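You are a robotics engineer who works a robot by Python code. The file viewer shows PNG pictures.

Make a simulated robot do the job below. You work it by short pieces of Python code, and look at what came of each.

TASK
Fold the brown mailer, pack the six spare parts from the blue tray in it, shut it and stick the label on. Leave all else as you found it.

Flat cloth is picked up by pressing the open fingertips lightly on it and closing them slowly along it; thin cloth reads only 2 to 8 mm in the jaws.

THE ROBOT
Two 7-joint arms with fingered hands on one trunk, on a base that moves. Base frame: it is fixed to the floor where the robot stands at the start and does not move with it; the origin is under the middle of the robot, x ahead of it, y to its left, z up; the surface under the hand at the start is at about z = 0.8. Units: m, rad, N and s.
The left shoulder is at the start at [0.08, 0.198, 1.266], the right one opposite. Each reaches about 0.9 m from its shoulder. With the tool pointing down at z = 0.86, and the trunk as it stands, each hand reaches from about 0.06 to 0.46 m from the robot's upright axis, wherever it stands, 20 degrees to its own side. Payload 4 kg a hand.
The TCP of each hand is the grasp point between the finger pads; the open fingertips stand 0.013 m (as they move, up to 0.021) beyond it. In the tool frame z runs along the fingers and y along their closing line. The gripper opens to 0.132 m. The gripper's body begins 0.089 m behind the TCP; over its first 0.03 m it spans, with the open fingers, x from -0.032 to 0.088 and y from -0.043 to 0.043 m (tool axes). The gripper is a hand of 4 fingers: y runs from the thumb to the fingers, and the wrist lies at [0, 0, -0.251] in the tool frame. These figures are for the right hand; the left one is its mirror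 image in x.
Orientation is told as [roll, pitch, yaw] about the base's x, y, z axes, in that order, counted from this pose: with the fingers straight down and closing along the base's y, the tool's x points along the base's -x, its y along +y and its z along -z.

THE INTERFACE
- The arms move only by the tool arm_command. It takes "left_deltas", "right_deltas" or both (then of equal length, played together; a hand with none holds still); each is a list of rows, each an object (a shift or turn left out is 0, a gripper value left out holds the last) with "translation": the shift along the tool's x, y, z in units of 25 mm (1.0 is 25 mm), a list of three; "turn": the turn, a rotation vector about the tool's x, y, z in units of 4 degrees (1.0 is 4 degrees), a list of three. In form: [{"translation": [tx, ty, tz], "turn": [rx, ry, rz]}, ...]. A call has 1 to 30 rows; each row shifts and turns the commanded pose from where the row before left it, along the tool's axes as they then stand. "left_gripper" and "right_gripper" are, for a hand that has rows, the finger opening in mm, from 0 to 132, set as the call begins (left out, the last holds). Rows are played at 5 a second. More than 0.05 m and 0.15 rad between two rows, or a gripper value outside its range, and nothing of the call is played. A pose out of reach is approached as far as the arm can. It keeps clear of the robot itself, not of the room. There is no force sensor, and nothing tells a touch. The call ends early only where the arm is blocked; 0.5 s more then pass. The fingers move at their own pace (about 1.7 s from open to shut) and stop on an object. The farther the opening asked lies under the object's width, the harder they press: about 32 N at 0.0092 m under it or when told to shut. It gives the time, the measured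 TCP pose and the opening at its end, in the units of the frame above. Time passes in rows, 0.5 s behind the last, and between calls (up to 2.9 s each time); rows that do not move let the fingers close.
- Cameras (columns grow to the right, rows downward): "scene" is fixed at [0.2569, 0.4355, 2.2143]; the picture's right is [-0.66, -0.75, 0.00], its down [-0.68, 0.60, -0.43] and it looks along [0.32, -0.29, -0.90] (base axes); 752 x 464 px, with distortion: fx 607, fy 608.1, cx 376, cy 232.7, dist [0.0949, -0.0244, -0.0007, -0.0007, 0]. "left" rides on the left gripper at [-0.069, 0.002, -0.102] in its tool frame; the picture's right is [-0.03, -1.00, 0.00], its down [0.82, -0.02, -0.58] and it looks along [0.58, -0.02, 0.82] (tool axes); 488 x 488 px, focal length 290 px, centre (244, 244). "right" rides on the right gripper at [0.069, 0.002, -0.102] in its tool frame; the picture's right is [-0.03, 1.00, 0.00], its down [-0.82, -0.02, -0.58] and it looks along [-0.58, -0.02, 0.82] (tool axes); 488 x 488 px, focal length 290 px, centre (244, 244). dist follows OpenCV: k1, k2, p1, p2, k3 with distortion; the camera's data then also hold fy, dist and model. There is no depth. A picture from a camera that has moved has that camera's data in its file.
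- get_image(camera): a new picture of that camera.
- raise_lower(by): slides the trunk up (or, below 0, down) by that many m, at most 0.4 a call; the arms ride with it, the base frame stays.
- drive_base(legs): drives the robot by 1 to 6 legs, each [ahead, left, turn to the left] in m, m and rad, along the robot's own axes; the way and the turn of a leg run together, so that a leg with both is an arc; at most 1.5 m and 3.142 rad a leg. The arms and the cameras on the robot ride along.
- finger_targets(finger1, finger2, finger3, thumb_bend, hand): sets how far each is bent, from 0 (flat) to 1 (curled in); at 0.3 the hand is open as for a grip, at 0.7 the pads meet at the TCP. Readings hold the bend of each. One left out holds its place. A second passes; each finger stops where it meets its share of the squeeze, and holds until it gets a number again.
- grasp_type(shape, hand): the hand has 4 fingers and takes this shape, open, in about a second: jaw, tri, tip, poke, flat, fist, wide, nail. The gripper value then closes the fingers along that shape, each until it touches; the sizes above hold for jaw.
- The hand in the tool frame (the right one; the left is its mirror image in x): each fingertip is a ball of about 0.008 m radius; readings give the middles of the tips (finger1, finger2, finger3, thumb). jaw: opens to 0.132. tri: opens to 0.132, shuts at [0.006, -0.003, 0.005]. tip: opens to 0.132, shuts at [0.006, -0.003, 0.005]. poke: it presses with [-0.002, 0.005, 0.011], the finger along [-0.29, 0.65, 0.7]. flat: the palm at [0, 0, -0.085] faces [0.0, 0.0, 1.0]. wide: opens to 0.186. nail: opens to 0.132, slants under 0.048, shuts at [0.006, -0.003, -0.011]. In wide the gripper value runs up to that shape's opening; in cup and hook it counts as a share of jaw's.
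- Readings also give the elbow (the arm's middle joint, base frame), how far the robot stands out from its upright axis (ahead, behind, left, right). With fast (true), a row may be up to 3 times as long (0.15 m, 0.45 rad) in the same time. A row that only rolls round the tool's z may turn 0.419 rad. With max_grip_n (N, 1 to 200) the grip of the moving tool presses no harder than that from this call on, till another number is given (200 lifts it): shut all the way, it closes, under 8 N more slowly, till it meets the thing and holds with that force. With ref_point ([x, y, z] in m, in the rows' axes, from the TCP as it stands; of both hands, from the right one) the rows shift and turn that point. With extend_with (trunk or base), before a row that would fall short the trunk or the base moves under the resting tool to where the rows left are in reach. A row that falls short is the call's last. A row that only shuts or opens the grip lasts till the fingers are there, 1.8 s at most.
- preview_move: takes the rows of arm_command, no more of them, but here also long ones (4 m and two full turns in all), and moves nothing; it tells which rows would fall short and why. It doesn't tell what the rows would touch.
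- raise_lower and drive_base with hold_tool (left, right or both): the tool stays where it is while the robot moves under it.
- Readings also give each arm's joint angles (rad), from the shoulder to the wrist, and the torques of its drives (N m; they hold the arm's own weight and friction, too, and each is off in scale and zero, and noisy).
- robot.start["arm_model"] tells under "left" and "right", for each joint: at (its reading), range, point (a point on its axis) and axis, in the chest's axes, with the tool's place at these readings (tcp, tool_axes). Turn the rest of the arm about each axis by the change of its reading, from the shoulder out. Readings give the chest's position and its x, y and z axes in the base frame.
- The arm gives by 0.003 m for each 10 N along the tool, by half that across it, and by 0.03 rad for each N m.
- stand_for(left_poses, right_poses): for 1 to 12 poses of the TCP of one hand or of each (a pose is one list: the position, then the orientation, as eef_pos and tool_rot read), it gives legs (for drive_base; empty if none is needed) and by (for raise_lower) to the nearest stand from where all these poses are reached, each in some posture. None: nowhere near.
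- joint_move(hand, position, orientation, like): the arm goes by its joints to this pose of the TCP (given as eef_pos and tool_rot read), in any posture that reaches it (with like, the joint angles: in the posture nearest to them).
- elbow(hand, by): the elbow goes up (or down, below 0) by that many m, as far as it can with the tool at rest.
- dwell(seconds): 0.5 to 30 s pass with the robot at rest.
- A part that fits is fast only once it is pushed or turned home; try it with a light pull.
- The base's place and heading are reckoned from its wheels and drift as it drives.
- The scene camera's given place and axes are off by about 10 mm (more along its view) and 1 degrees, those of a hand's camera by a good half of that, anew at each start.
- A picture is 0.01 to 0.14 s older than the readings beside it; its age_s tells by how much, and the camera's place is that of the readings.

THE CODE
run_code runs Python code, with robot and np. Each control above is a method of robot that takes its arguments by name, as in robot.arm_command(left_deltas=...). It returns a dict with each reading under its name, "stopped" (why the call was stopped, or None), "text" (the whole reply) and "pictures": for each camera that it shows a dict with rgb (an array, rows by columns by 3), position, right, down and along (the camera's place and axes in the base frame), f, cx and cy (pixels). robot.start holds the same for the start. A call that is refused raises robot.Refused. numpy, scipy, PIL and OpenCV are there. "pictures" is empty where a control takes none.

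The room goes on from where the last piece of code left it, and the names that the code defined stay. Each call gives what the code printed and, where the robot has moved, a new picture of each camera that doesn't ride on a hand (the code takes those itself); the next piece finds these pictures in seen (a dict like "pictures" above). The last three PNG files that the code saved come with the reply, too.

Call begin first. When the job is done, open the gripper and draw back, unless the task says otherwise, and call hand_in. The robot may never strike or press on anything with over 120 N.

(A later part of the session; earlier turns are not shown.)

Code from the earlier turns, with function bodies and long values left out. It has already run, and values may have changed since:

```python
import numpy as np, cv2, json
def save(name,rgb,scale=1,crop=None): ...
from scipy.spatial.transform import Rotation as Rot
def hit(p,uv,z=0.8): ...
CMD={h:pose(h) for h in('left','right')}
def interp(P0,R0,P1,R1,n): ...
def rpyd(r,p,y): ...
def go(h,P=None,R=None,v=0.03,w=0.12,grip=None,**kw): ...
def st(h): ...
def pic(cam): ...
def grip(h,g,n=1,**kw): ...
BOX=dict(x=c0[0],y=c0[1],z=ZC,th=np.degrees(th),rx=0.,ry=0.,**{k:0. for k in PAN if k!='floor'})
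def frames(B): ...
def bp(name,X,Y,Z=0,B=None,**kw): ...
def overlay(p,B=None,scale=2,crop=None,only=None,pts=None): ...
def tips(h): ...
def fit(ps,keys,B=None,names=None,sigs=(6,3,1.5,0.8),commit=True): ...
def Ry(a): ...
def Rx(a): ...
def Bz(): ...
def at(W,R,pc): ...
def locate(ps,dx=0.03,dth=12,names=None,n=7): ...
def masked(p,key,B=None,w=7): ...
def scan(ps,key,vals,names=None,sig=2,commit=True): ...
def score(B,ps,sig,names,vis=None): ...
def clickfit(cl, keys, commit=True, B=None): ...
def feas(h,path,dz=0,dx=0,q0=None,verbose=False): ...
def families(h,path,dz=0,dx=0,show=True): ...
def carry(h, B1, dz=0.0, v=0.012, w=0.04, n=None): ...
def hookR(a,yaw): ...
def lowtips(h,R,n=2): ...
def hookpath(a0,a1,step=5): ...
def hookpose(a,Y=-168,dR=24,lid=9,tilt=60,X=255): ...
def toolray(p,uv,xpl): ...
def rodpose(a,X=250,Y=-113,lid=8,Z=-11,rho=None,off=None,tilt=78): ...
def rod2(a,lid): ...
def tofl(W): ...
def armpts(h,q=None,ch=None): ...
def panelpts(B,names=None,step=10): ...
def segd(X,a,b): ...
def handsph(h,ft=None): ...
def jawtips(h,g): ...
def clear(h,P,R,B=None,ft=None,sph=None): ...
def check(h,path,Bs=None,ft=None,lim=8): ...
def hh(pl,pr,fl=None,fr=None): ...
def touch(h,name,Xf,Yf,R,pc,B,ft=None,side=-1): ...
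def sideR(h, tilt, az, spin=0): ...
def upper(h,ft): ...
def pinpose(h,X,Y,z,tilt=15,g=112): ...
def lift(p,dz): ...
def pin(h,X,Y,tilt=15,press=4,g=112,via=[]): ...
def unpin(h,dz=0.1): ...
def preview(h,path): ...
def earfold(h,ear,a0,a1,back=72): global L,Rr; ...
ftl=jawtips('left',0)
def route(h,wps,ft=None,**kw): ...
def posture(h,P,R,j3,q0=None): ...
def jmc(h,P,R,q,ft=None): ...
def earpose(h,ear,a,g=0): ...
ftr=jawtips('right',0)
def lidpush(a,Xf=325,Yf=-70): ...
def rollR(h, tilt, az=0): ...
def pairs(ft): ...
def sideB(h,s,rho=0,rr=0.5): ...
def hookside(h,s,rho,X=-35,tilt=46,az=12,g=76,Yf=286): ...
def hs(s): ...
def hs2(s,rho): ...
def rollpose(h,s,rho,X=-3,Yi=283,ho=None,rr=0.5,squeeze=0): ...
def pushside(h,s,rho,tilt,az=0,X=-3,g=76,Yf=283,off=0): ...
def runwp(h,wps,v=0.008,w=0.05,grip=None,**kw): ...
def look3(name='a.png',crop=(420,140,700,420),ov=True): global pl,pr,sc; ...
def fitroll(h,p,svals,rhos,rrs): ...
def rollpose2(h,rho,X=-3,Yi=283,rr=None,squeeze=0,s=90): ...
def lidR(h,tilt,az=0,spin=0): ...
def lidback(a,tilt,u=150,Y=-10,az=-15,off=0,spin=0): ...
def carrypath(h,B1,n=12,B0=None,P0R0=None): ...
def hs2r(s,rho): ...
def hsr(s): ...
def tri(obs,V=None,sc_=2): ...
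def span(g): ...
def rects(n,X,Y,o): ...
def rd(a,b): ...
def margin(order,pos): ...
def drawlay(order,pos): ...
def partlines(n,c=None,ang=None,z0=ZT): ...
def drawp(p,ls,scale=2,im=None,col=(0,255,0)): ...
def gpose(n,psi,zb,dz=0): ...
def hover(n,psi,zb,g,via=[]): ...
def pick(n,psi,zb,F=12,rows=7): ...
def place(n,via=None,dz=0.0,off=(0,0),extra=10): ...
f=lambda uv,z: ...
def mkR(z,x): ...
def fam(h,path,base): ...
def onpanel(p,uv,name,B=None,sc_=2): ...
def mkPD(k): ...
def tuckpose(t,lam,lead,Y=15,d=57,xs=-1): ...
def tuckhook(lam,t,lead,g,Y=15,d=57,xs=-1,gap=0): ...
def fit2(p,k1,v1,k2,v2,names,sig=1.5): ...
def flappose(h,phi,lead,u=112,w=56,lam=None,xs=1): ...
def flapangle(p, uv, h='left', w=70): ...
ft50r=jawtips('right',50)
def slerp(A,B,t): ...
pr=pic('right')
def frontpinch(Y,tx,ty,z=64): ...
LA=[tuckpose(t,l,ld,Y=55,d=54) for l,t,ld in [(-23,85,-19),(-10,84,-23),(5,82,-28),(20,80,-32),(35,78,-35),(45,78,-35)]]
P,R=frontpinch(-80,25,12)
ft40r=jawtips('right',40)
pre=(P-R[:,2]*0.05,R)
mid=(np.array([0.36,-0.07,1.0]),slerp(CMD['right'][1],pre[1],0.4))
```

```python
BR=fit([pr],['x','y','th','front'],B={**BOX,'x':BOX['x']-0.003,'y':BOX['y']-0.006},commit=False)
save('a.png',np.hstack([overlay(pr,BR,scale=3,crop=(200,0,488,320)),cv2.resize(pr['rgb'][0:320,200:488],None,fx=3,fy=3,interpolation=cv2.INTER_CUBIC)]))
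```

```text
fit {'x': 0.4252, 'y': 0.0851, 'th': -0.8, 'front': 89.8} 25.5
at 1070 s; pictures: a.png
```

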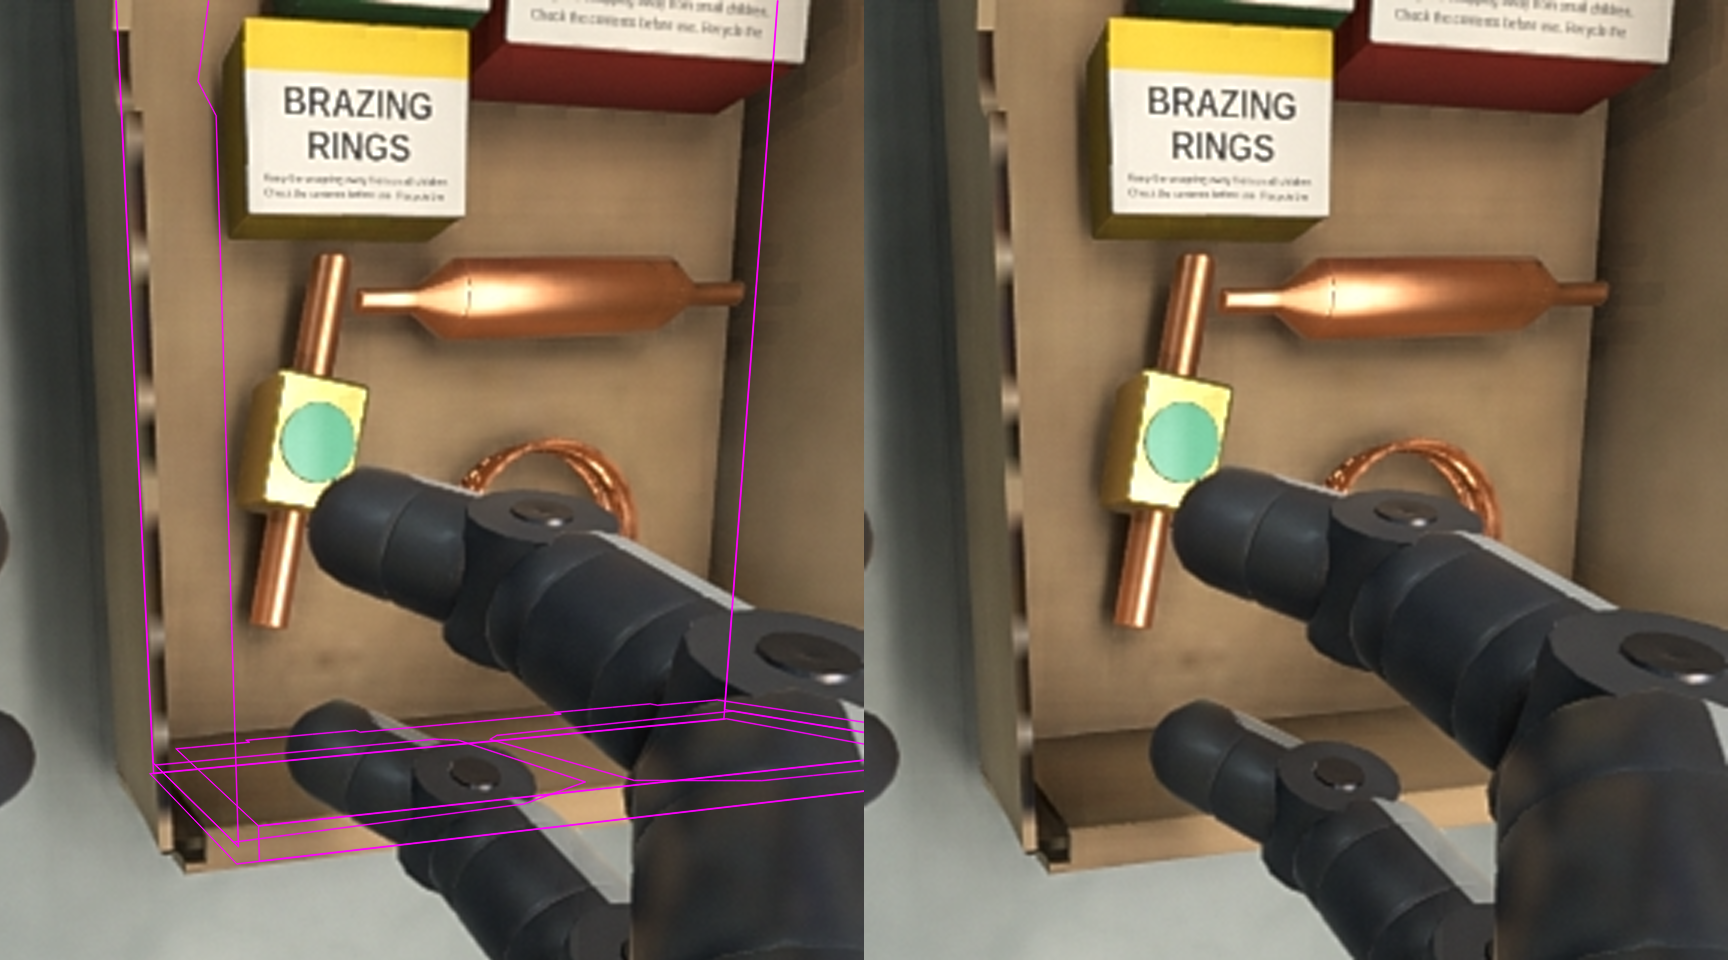

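```python
def px(u,v): return (200+(u+0.5)/3-0.5,(v+0.5)/3-0.5)
for nm,uv,z in [('back floor',(742,120),0.802),('back floor',(710,700),0.802),('front top in',(137,130),0.880),('front top in',(172,850),0.880),('front top out',(122,130),0.880),('front bottom out',(78,130),0.799),('front bottom out',(116,770),0.799),('side top out',(186,872),0.883),('side top out',(620,815),0.883),('side top in',(206,828),0.883),('side top in',(620,787),0.883),('side floor in',(168,738),0.802),('side floor in',(625,708),0.802)]:
    print(nm,hit(pr,px(*uv),z).round(4))
```

```text
back floor [[0.5091 0.1152 0.802 ]]
back floor [[ 0.5098 -0.0478  0.802 ]]
front top in [[0.3195 0.074  0.88  ]]
front top in [[ 0.3181 -0.0476  0.88  ]]
front top out [[0.317 0.074 0.88 ]]
front bottom out [[0.3232 0.1104 0.799 ]]
front bottom out [[ 0.3213 -0.0503  0.799 ]]
side top out [[ 0.3198 -0.0512  0.883 ]]
side top out [[ 0.411  -0.0511  0.883 ]]
side top in [[ 0.3241 -0.0432  0.883 ]]
side top in [[ 0.4107 -0.0452  0.883 ]]
side floor in [[ 0.336  -0.0421  0.802 ]]
side floor in [[ 0.4796 -0.0475  0.802 ]]
at 1070 s; pictures: none, as the robot has not moved
```

```python
BOX.update(x=0.4175,y=0.088,th=-0.8,front=86.5)
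P,R=frontpinch(-80,25,12,z=62)
print({k:v for k,v in clear('right',P,R,BOX,ft40r).items() if v[0]<20})
go('right',P,R,v=0.01)
grip('right',0,9,max_grip_n=25)
print(st('right'),tips('right').round(4))
look3()
```

```text
{'front': (17, 'tip2'), 'rR': (13, 'mid1'), 'iR': (12, 'mid1')}
right P=[0.3193 0.0076 0.8668] rpy=[ 13.2  24.1 -85.5] grip=0.0394 err [ 1.  -0.1 -0.5]
right P=[0.3192 0.0081 0.8648] rpy=[ 13.1  24.1 -85.5] grip=0.0000 [[ 0.3275  0.0261  0.8706]
 [ 0.328  -0.0072  0.8551]
 [ 0.3163 -0.0066  0.8536]
 [ 0.3157  0.0275  0.8688]]
at 1075 s; pictures: scene, a.png, s.png
```

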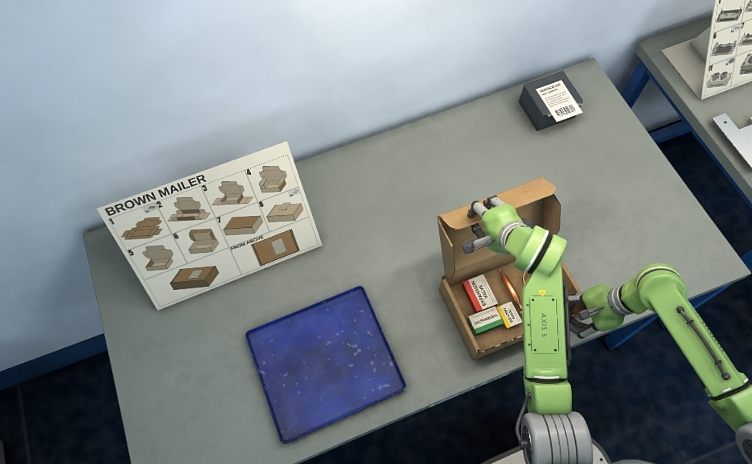

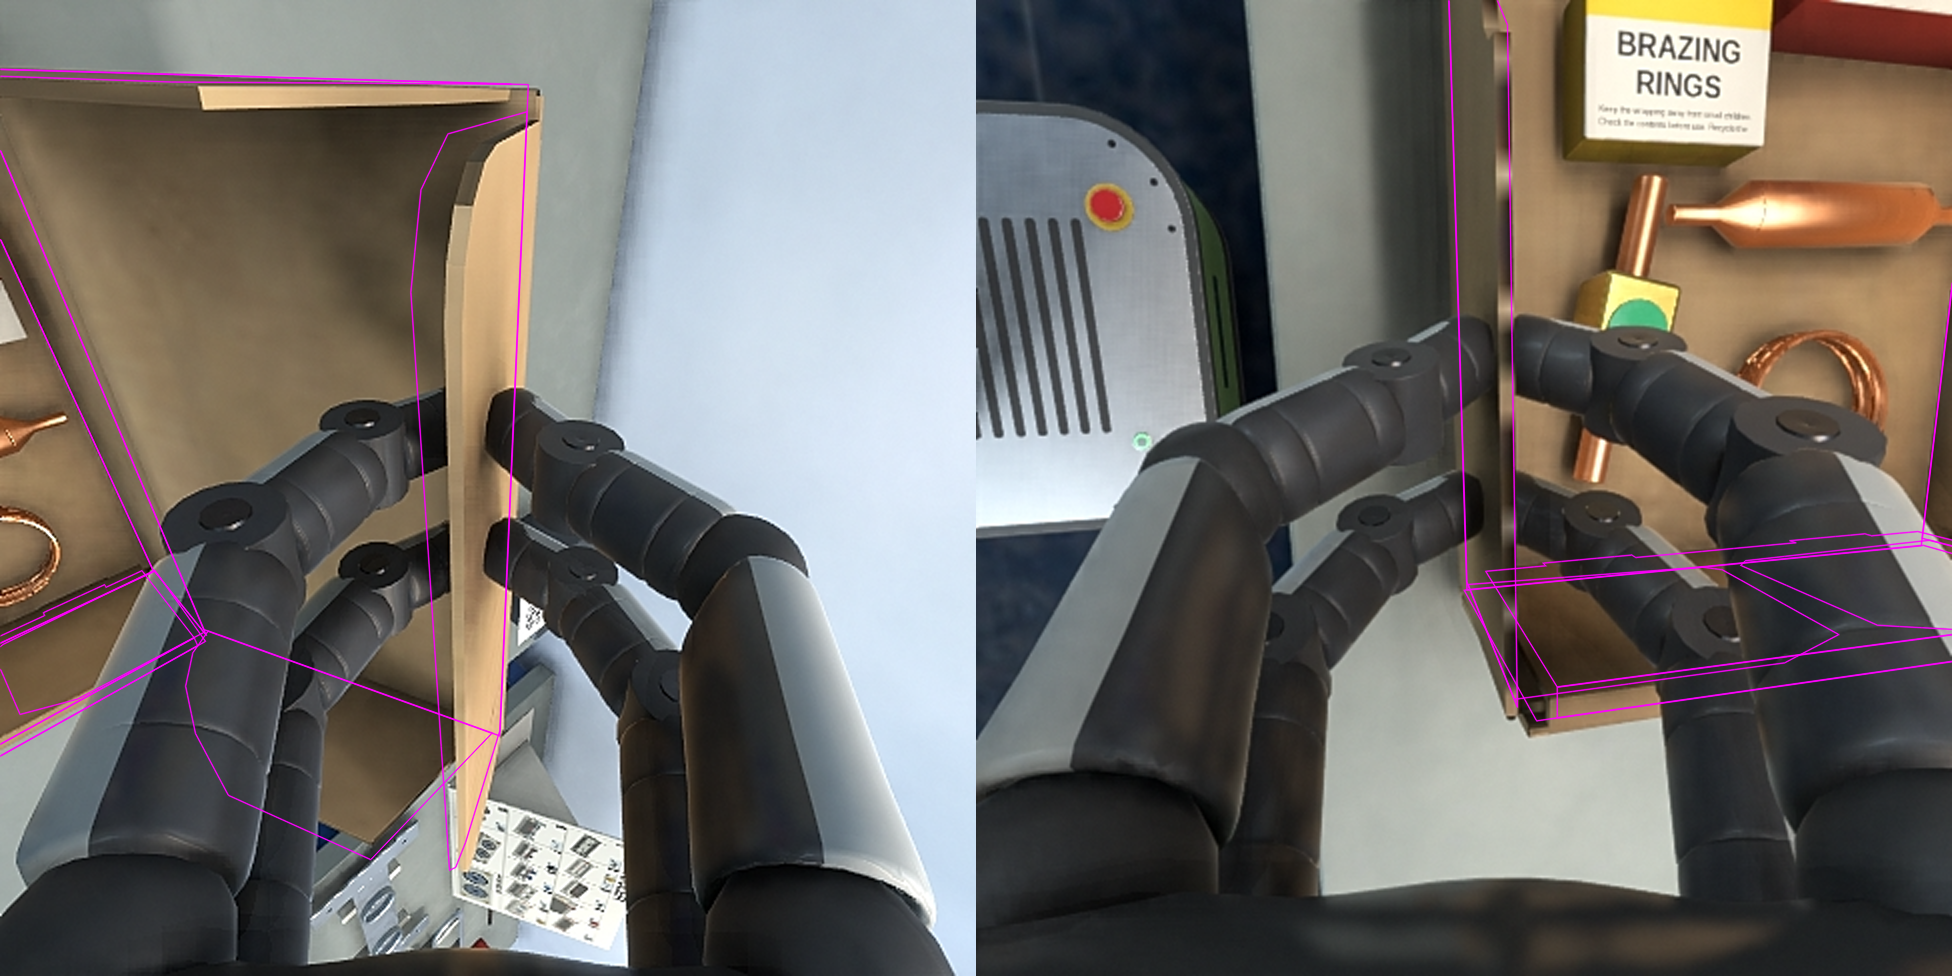

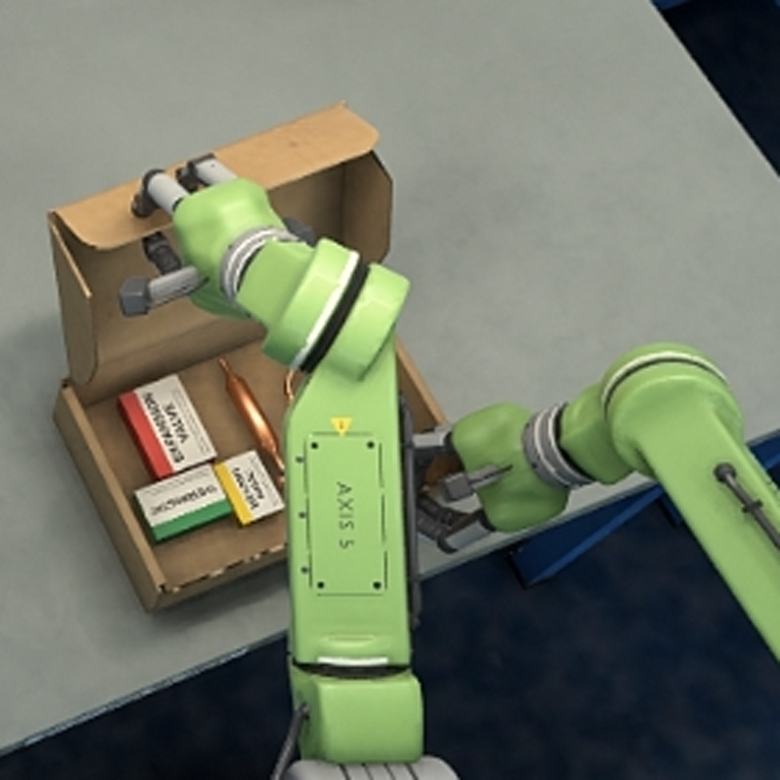

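```python
BOX.update(x=0.4200,y=0.088,th=-1.1,front=86.5,lid=-23.2,tuck=85)
Rk,t=frames(BOX)['tuck']; P0,R0=CMD['left']; W=P0+R0@[0,0,0.004]; loc=Rk.T@(W-t)*1000; print(loc)
def lpose(lam,tk,lead):
    B={**BOX,'lid':lam,'tuck':tk}; W=bp('tuck',*loc,B=B)
    Rk=frames({**B,'tuck':tk+lead})['tuck'][0]; R=mkR(-Rk[:,0],-Rk[:,1]); return W-R@[0,0,0.004],R
print(lpose(-23.2,85,-18)[0],P0,Rot.from_matrix(lpose(-23.2,85,-18)[1].T@R0).as_rotvec(degrees=True))
LA=[lpose(*a) for a in [(-15,85,-20),(-5,85,-24),(5,85,-28),(15,84,-31),(25,83,-33),(35,82,-35)]]
for p in LA: print(p[0].round(3),p[1][:,2].round(2),hh(p,CMD['right'],ftl,ftr))
path=[];cur=CMD['left']
for wp in LA: path+=interp(*cur,*wp,3); cur=wp
print(preview('left',path))
print(feas('left',LA)[1].round(2))
```

```text
[400.91    51.7286   0.2962]
[0.5455 0.1373 1.0712] [0.5454 0.1374 1.0711] [1.9377 0.67   0.7243]
[0.518 0.138 1.074] [ 0.74 -0.01 -0.67] (169, 'body', 'cam')
[0.485 0.138 1.071] [ 0.81 -0.02 -0.59] (140, 'body', 'cam')
[0.452 0.139 1.063] [ 0.87 -0.02 -0.5 ] (111, 'body', 'cam')
[0.421 0.14  1.05 ] [ 0.91 -0.02 -0.41] (87, 'body', 'cam')
[0.393 0.14  1.032] [ 0.96 -0.02 -0.29] (70, 'block', 'cam')
[0.368 0.141 1.01 ] [ 0.98 -0.02 -0.17] (57, 'block', 'cam')
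True
[[-0.4  -0.47  1.43  1.06  0.12 -1.46 -2.35]
 [-0.45 -0.68  1.41  1.25 -0.02 -1.33 -2.32]
 [-0.52 -0.84  1.34  1.42 -0.2  -1.18 -2.24]
 [-0.61 -0.94  1.23  1.55 -0.44 -1.05 -2.09]
 [-0.71 -0.97  1.06  1.63 -0.75 -0.95 -1.83]
 [-0.82 -0.93  0.86  1.64 -1.07 -0.95 -1.49]]
at 1075 s; pictures: scene
```

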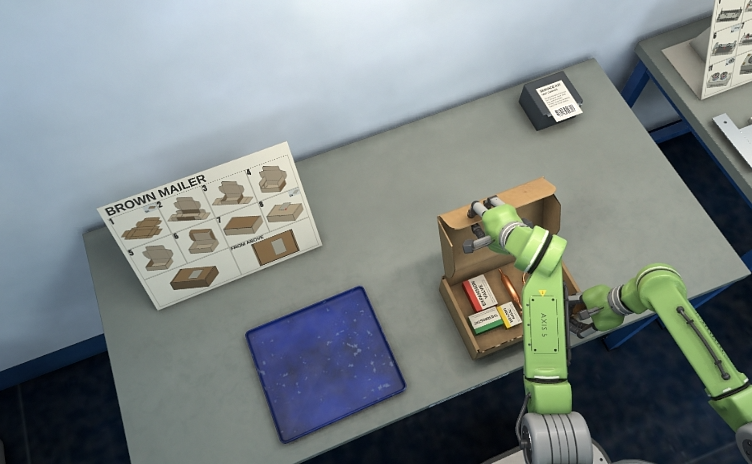

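```python
r=runwp('left',LA[:4],v=0.007,w=0.04)
BOX.update(lid=15,tuck=84)
look3()
```

```text
left P=[0.422  0.1393 1.0567] rpy=[-67.6   0.5  88.7] grip=0.0000 err [ 0.9 -0.5  6.2] [-0.61 -0.93  1.19  1.59 -0.46 -1.03 -2.09] [-1.18 -1.39  4.58  1.99  0.89 -0.28 -0.06]
at 1079 s; pictures: scene, a.png, s.png
```

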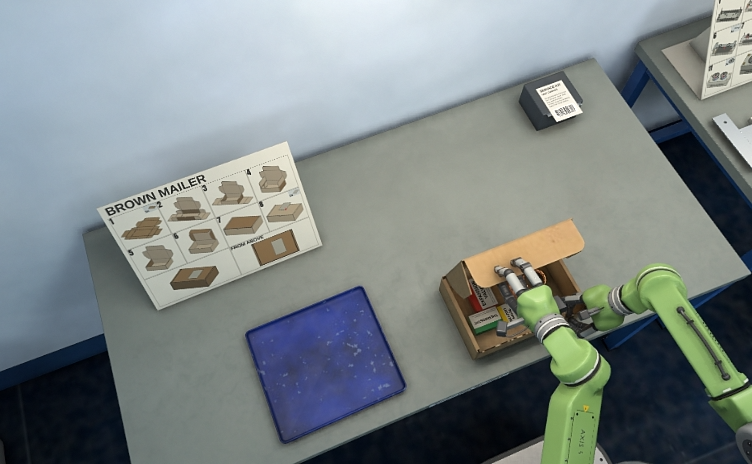

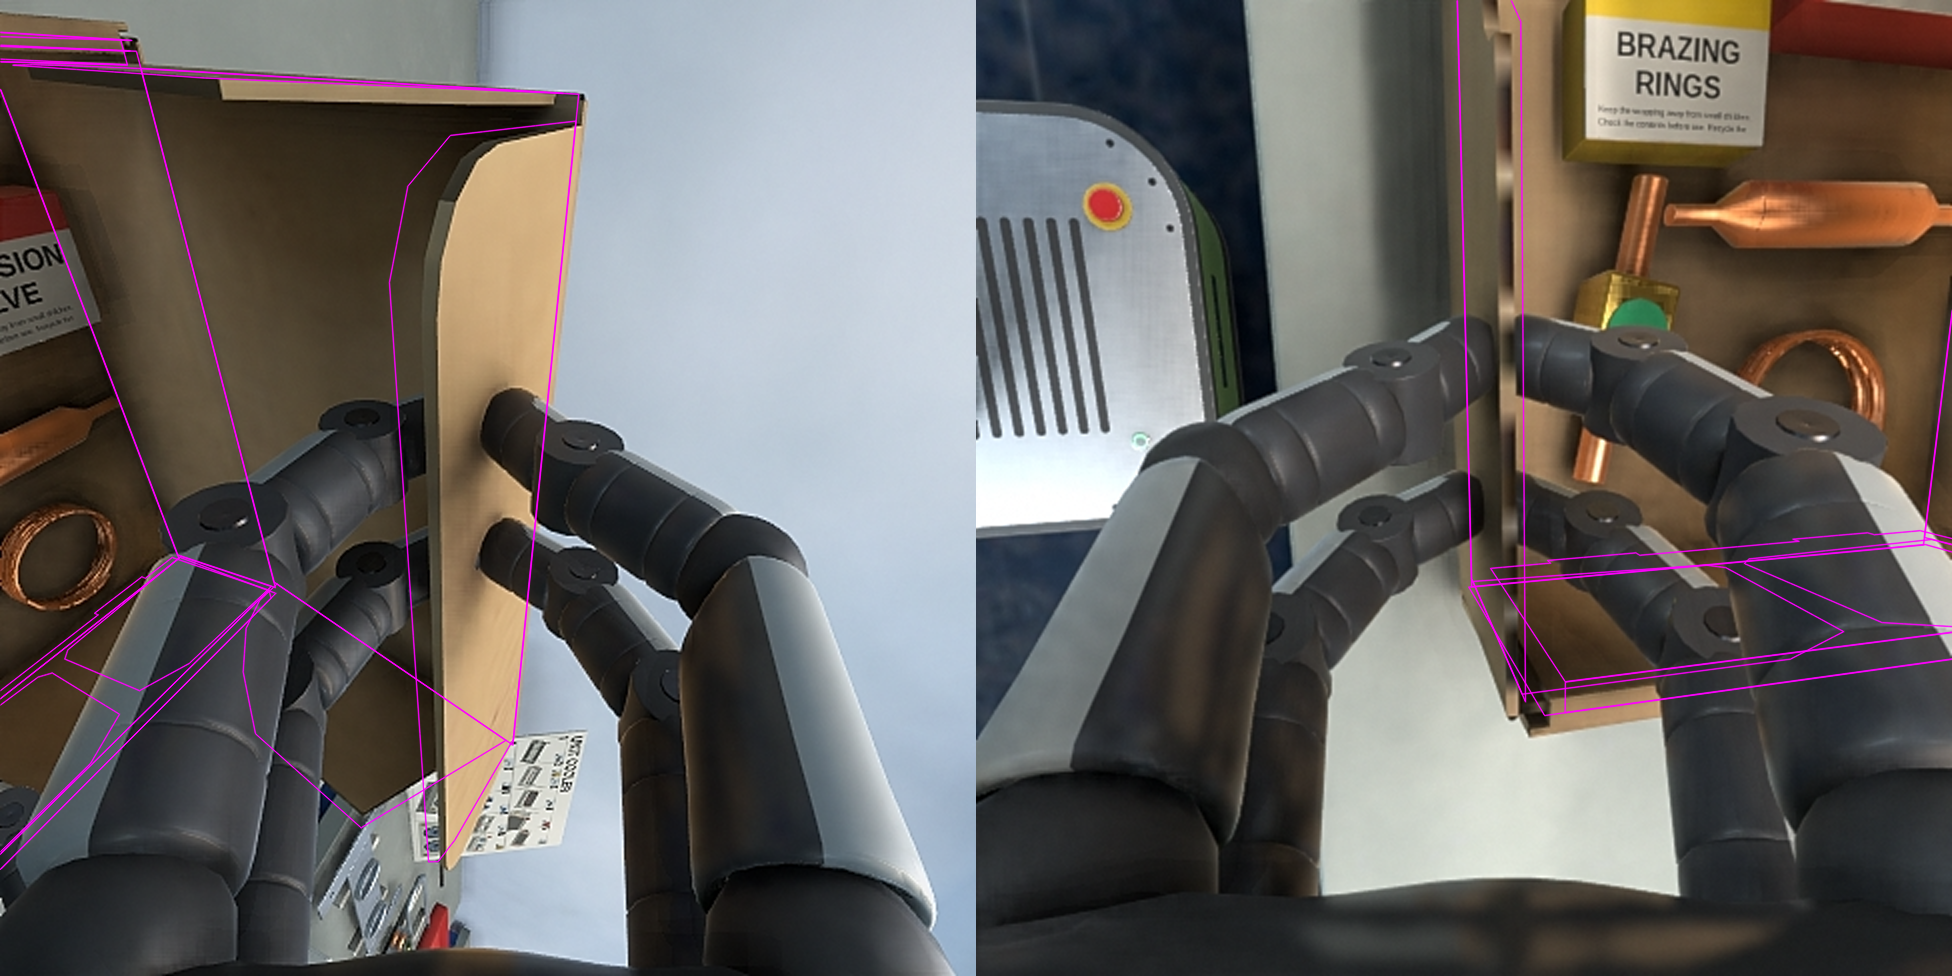

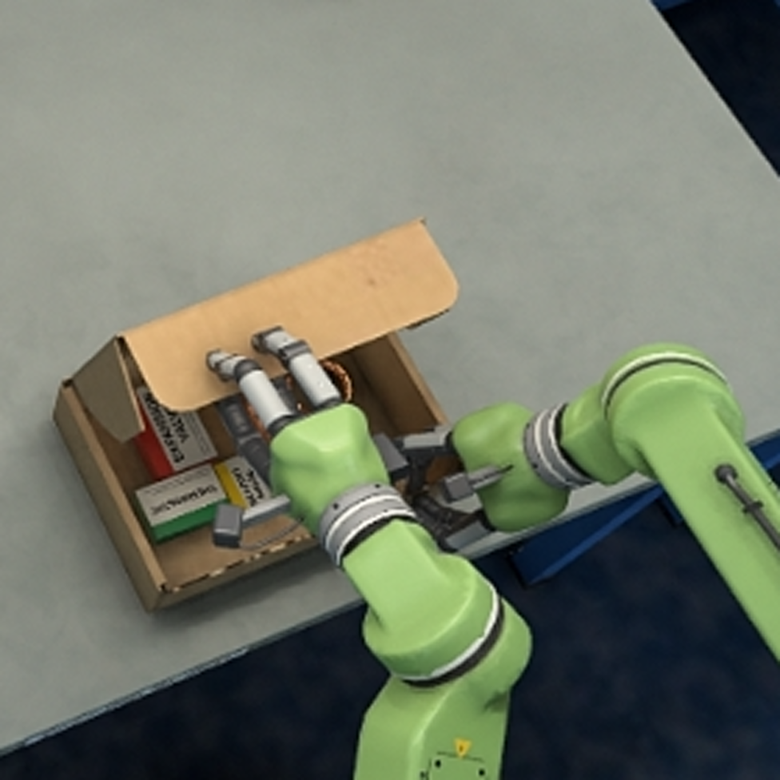

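```python
r=runwp('left',[lpose(25,85,-32),lpose(36,85,-34)],v=0.005,w=0.04)
BOX.update(lid=36,tuck=80)
look3()
```

```text
left P=[0.3663 0.1407 1.01  ] rpy=[-87.    0.5  88.6] grip=0.0000 err [-0.4 -0.1  5.4] [-0.83 -0.85  0.71  1.65 -1.3  -0.95 -1.29] [ 0.3  -2.74  2.73  0.72  1.35  0.75 -0.01]
at 1083 s; pictures: scene, a.png, s.png
```

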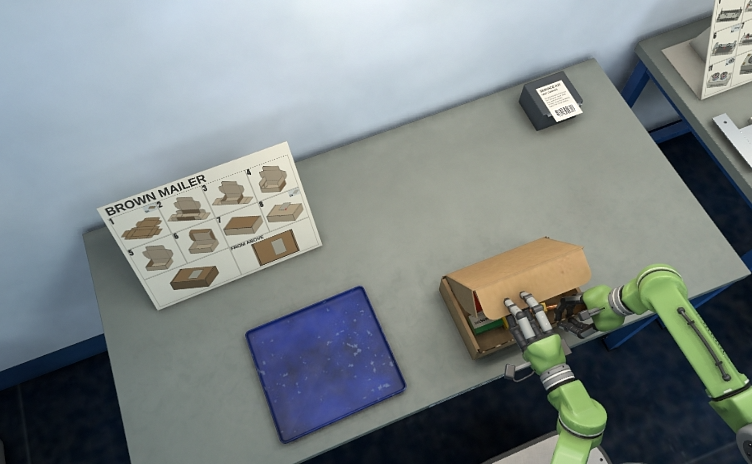

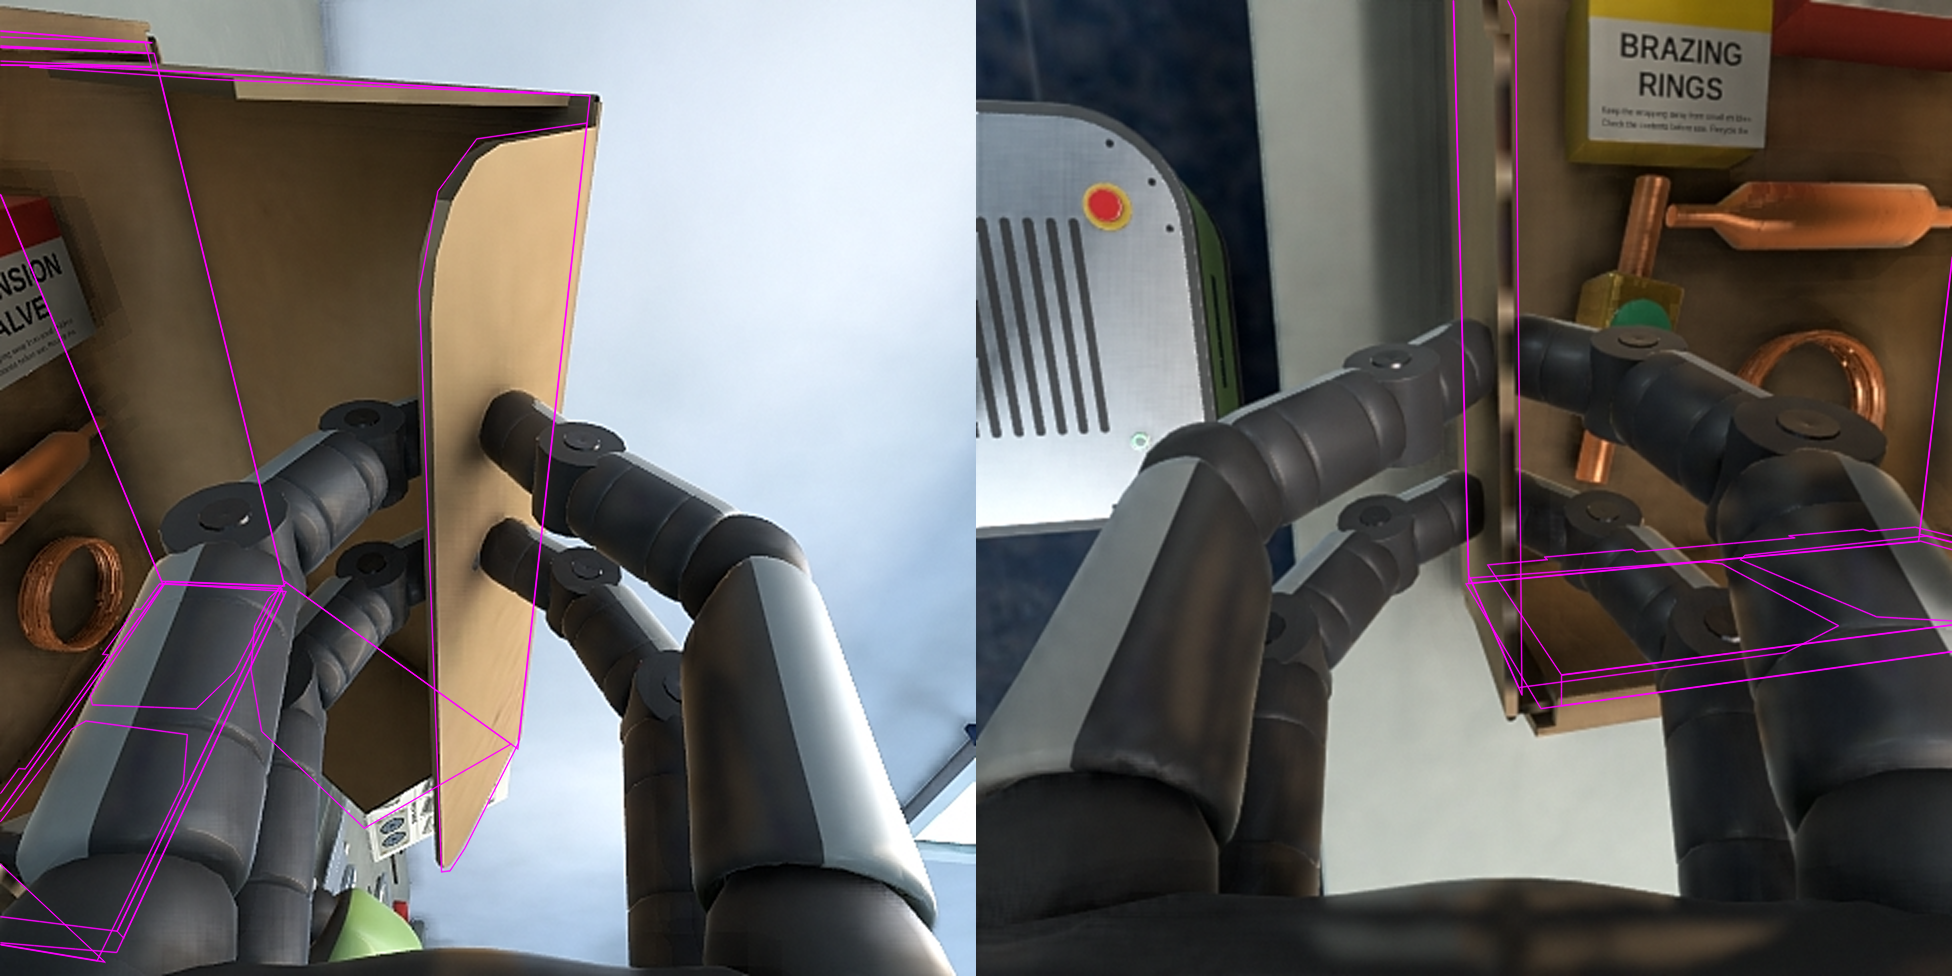

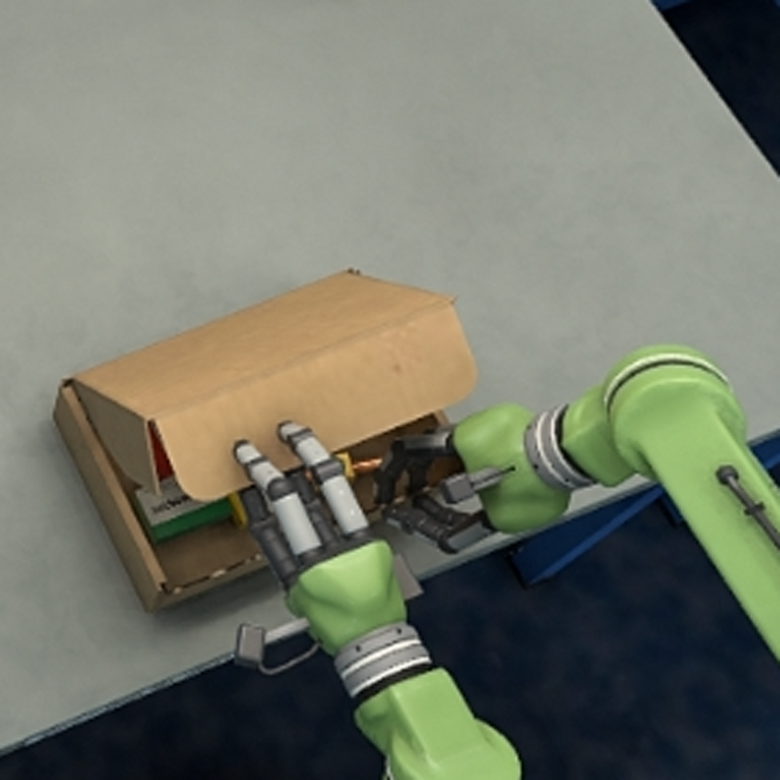

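```python
grip('right',30,5)
P,R=CMD['right']
sc=pic('scene'); pr=pic('right')
wps=[(P-R[:,2]*0.035+[-0.003,0,0],R),(P-R[:,2]*0.05+[-0.025,-0.05,0.0],R),(P+[-0.04,-0.13,0.07],R)]
route('right',wps,jawtips('right',30),run=False,lim=15)
save('a.png',np.hstack([overlay(pr,scale=2),cv2.resize(sc['rgb'][140:420,420:700],(976,976),interpolation=cv2.INTER_CUBIC)]))
```

```text
clearance right 8 {'front': (8, 'tip1', 2), 'eFR': (11, 'tip1', 2), 'sR': (9, 'tip1', 2), 'rR': (4, 'tip1', 2), 'iR': (8, 'tip1', 2)}
at 1086 s; pictures: scene, a.png
```

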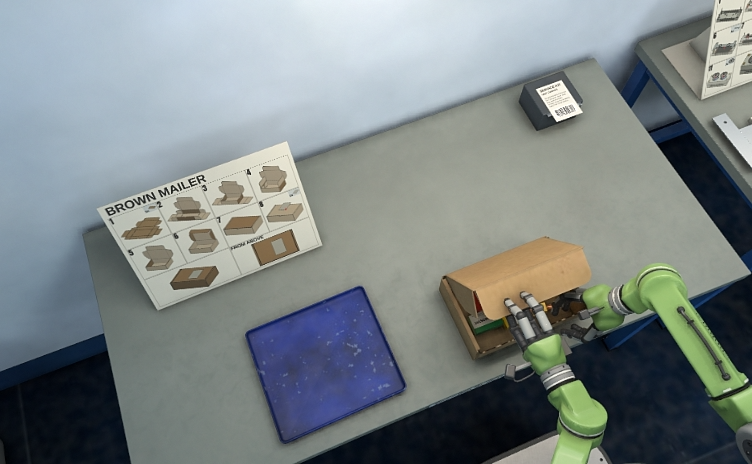

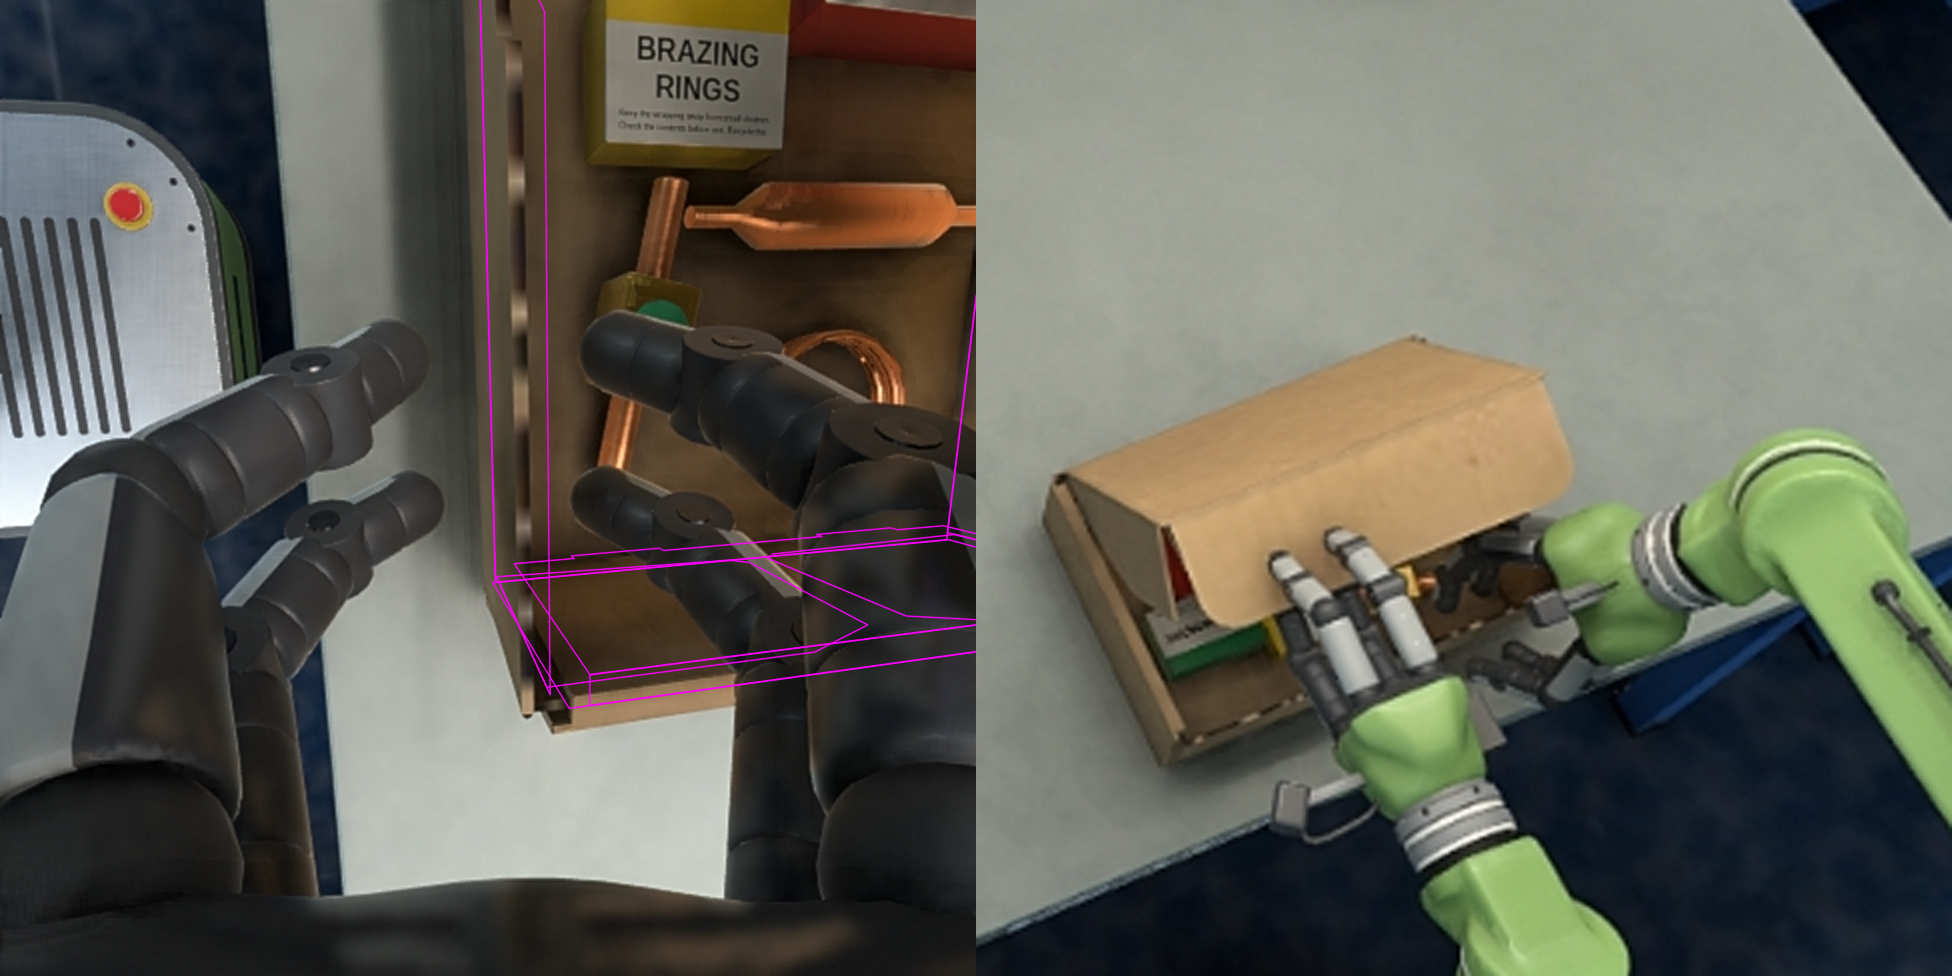

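```python
wps=[(P-R[:,2]*0.05+[-0.003,0,0],R),(P-R[:,2]*0.065+[-0.02,-0.05,0.0],R),(P+[-0.02,-0.16,0.08],R)]
route('right',wps,jawtips('right',30),lim=15,v=0.015)
def lidpress(lam,yaw,tx=20,ty=10,u=150,Y=-45,off=0):
    B={**BOX,'lid':lam}; R=Bz()@Ry(-ty)@Rx(tx)@rpyd(0,0,yaw)
    n=-frames(B)['lid'][0][:,2]; q=min(ftr,key=lambda q:(R@q)@n)
    P,R=touch('right','lid',170+u,Y,R,q,B,ftr,side=-1)
    return P+n*off/1000,R
def tuckpush(lam,t,pitch=35,d=48,Y=35,off=0):
    B={**BOX,'lid':lam,'tuck':t}; R=Bz()@Ry(-(90-pitch))@rpyd(0,0,90)
    n=-frames(B)['tuck'][0][:,2]; q=min(pairs(ftl),key=lambda q:(R@q)@n)
    P,R=touch('left','tuck',350+d,Y,R,q,B,ftl,side=-1)
    return P+n*off/1000,R
for yaw in (0,180):
    W=[lidpress(l,yaw) for l in (36,50,65,75,90)]
    w,Q=feas('right',W); print(yaw,round(w,4)); print(Q.round(2))
    for l,p in zip((36,50,65,75,90),W): print(p[0].round(3),{k:v for k,v in clear('right',*p,{**BOX,'lid':l},ftr).items() if v[0]<10},hh(CMD['left'],p,ftl,ftr),hh(tuckpush(65,103),p,ftl,ftr))
W=[tuckpush(*a) for a in [(62,85),(62,104),(68,104),(72,102)]]
w,Q=feas('left',W); print(w); print(Q.round(2))
for a,p in zip([(62,85),(62,104),(68,104),(72,102)],W): print(p[0].round(3),{k:v for k,v in clear('left',*p,{**BOX,'lid':a[0],'tuck':a[1]},ftl).items() if v[0]<20})
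```

```text
clearance right 15 {'front': (8, 'tip0', 0), 'rR': (13, 'mid1', 0), 'iR': (11, 'dist1', 0)}
STOPPED: stopped in row 7 (right hand): the arm was blocked (arm near the robot's body); the commanded pose is now the measured one
  !! stopped in row 7 (right hand): the arm was blocked (arm near the robot's body); the commanded pose is now the measured one
right P=[ 0.3013 -0.0297  0.9148] rpy=[ 13.3  24.1 -85.5] grip=0.0302 err [  3.  122.6 -32.5] [ 0.09 -0.81  1.13  1.57  1.17 -2.11  0.7 ]
0 0.0
[[-0.17  0.    1.    1.16  1.29 -2.46 -0.31]
 [-0.18 -0.12  1.    1.27  1.26 -2.44 -0.33]
 [-0.19 -0.22  0.95  1.38  1.2  -2.36 -0.38]
 [-0.2  -0.25  0.88  1.44  1.15 -2.28 -0.44]
 [-0.2  -0.27  0.78  1.48  1.06 -2.15 -0.55]]
[0.456 0.048 1.021] {'lid': (0, 'tip3')} (71, 'tip2', 'dist0') (127, 'mid2', 'tip0')
[0.426 0.049 0.999] {'lid': (0, 'tip3')} (48, 'tip2', 'mid0') (93, 'mid2', 'tip0')
[0.402 0.049 0.968] {'lid': (0, 'tip3')} (36, 'tip2', 'mid0') (62, 'dist2', 'dist0')
[0.39  0.049 0.945] {'lid': (0, 'tip3')} (36, 'dist1', 'mid0') (44, 'dist2', 'dist0')
[0.381 0.05  0.907] {'lid': (0, 'tip3')} (43, 'mid1', 'prox0') (30, 'dist2', 'mid0')
180 0.0
[[-0.17 -0.19  1.51  0.65  1.06 -2.14  2.55]
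 [-0.18 -0.36  1.55  0.77  1.03 -2.11  2.53]
 [-0.19 -0.5   1.53  0.87  0.99 -2.03  2.49]
 [-0.2  -0.55  1.49  0.92  0.95 -1.97  2.45]
 [-0.2  -0.58  1.4   0.96  0.9  -1.86  2.38]]
[0.456 0.048 1.021] {'lid': (0, 'tip1')} (71, 'tip2', 'dist2') (127, 'mid2', 'tip2')
[0.426 0.049 0.999] {'lid': (0, 'tip1')} (48, 'tip2', 'mid2') (93, 'mid2', 'tip2')
[0.402 0.049 0.968] {'lid': (0, 'tip1')} (36, 'tip2', 'mid2') (62, 'dist2', 'dist2')
[0.39  0.049 0.945] {'lid': (0, 'tip1')} (36, 'dist1', 'mid2') (44, 'dist2', 'dist2')
[0.381 0.05  0.907] {'lid': (0, 'tip1')} (43, 'mid1', 'prox2') (30, 'dist2', 'mid2')
0.000196733429898072
[[-0.87 -1.09  1.16  1.6  -0.43 -1.27 -1.76]
 [-0.86 -1.04  1.11  1.54 -0.47 -1.21 -1.74]
 [-0.88 -1.02  1.08  1.51 -0.5  -1.18 -1.7 ]
 [-0.89 -1.01  1.05  1.49 -0.53 -1.17 -1.67]]
[0.323 0.125 0.946] {'tuck': (0, 'tip2')}
[0.327 0.125 0.923] {'tuck': (0, 'tip2')}
[0.323 0.125 0.904] {'front': (7, 'tip0'), 'tuck': (0, 'tip2')}
[0.32  0.125 0.892] {'front': (-5, 'tip1'), 'tuck': (0, 'tip2')}
at 1088 s; pictures: scene
```

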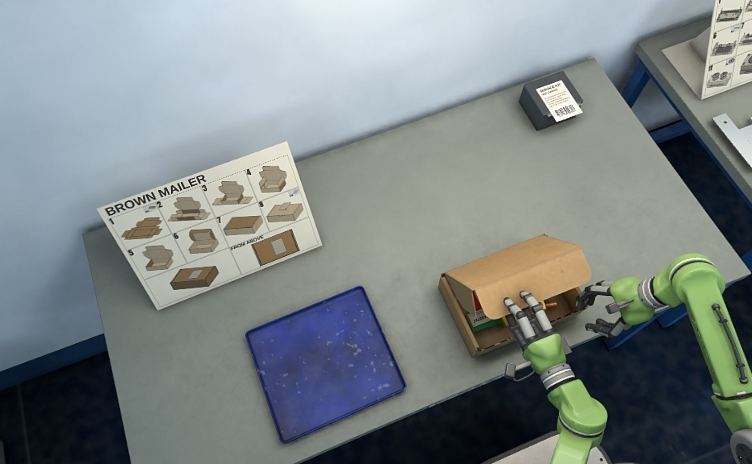

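```python
look3()
P,R=CMD['right']
for tx,ty,dP in [(25,0,[0,-0.06,0.0]),(40,0,[0.0,-0.06,0.0]),(40,5,[0.02,-0.1,0.01]),(45,0,[0.04,-0.13,0.03])]:
    R1=Bz()@Ry(-ty)@Rx(tx)@rpyd(0,0,-90)
    path=interp(P,R,P+dP,R1,6); w,Q=feas('right',path); print(tx,ty,round(w,4),Q[:,0].round(2),Q[:,1].round(2),Q[-1].round(2)); check('right',path,ft=jawtips('right',30),lim=20)
```

```text
25 0 0.0 [0.13 0.16 0.19 0.22 0.24 0.27] [-0.78 -0.77 -0.75 -0.73 -0.7  -0.68] [ 0.27 -0.68  1.32  1.19  1.42 -2.49  0.86]
  clearance right 6 {'sR': (18, 'tip1', 0), 'rR': (16, 'tip1', 0)}
40 0 0.0 [0.16 0.23 0.28 0.33 0.38 0.42] [-0.78 -0.75 -0.73 -0.69 -0.66 -0.61] [ 0.42 -0.61  1.31  1.02  1.71 -2.54  0.8 ]
  clearance right 6 {'sR': (17, 'tip1', 0), 'rR': (15, 'tip1', 0)}
40 5 0.0 [0.19 0.27 0.34 0.41 0.47 0.52] [-0.77 -0.74 -0.69 -0.64 -0.58 -0.52] [ 0.52 -0.52  1.3   0.96  1.74 -2.57  0.71]
  clearance right 6 {'rR': (19, 'tip1', 0)}
45 0 0.0 [0.21 0.31 0.39 0.46 0.52 0.57] [-0.75 -0.69 -0.62 -0.53 -0.42 -0.29] [ 0.57 -0.29  1.36  0.6   1.92 -2.74  0.84]
  clearance right 6 {}
at 1088 s; pictures: a.png, s.png
```

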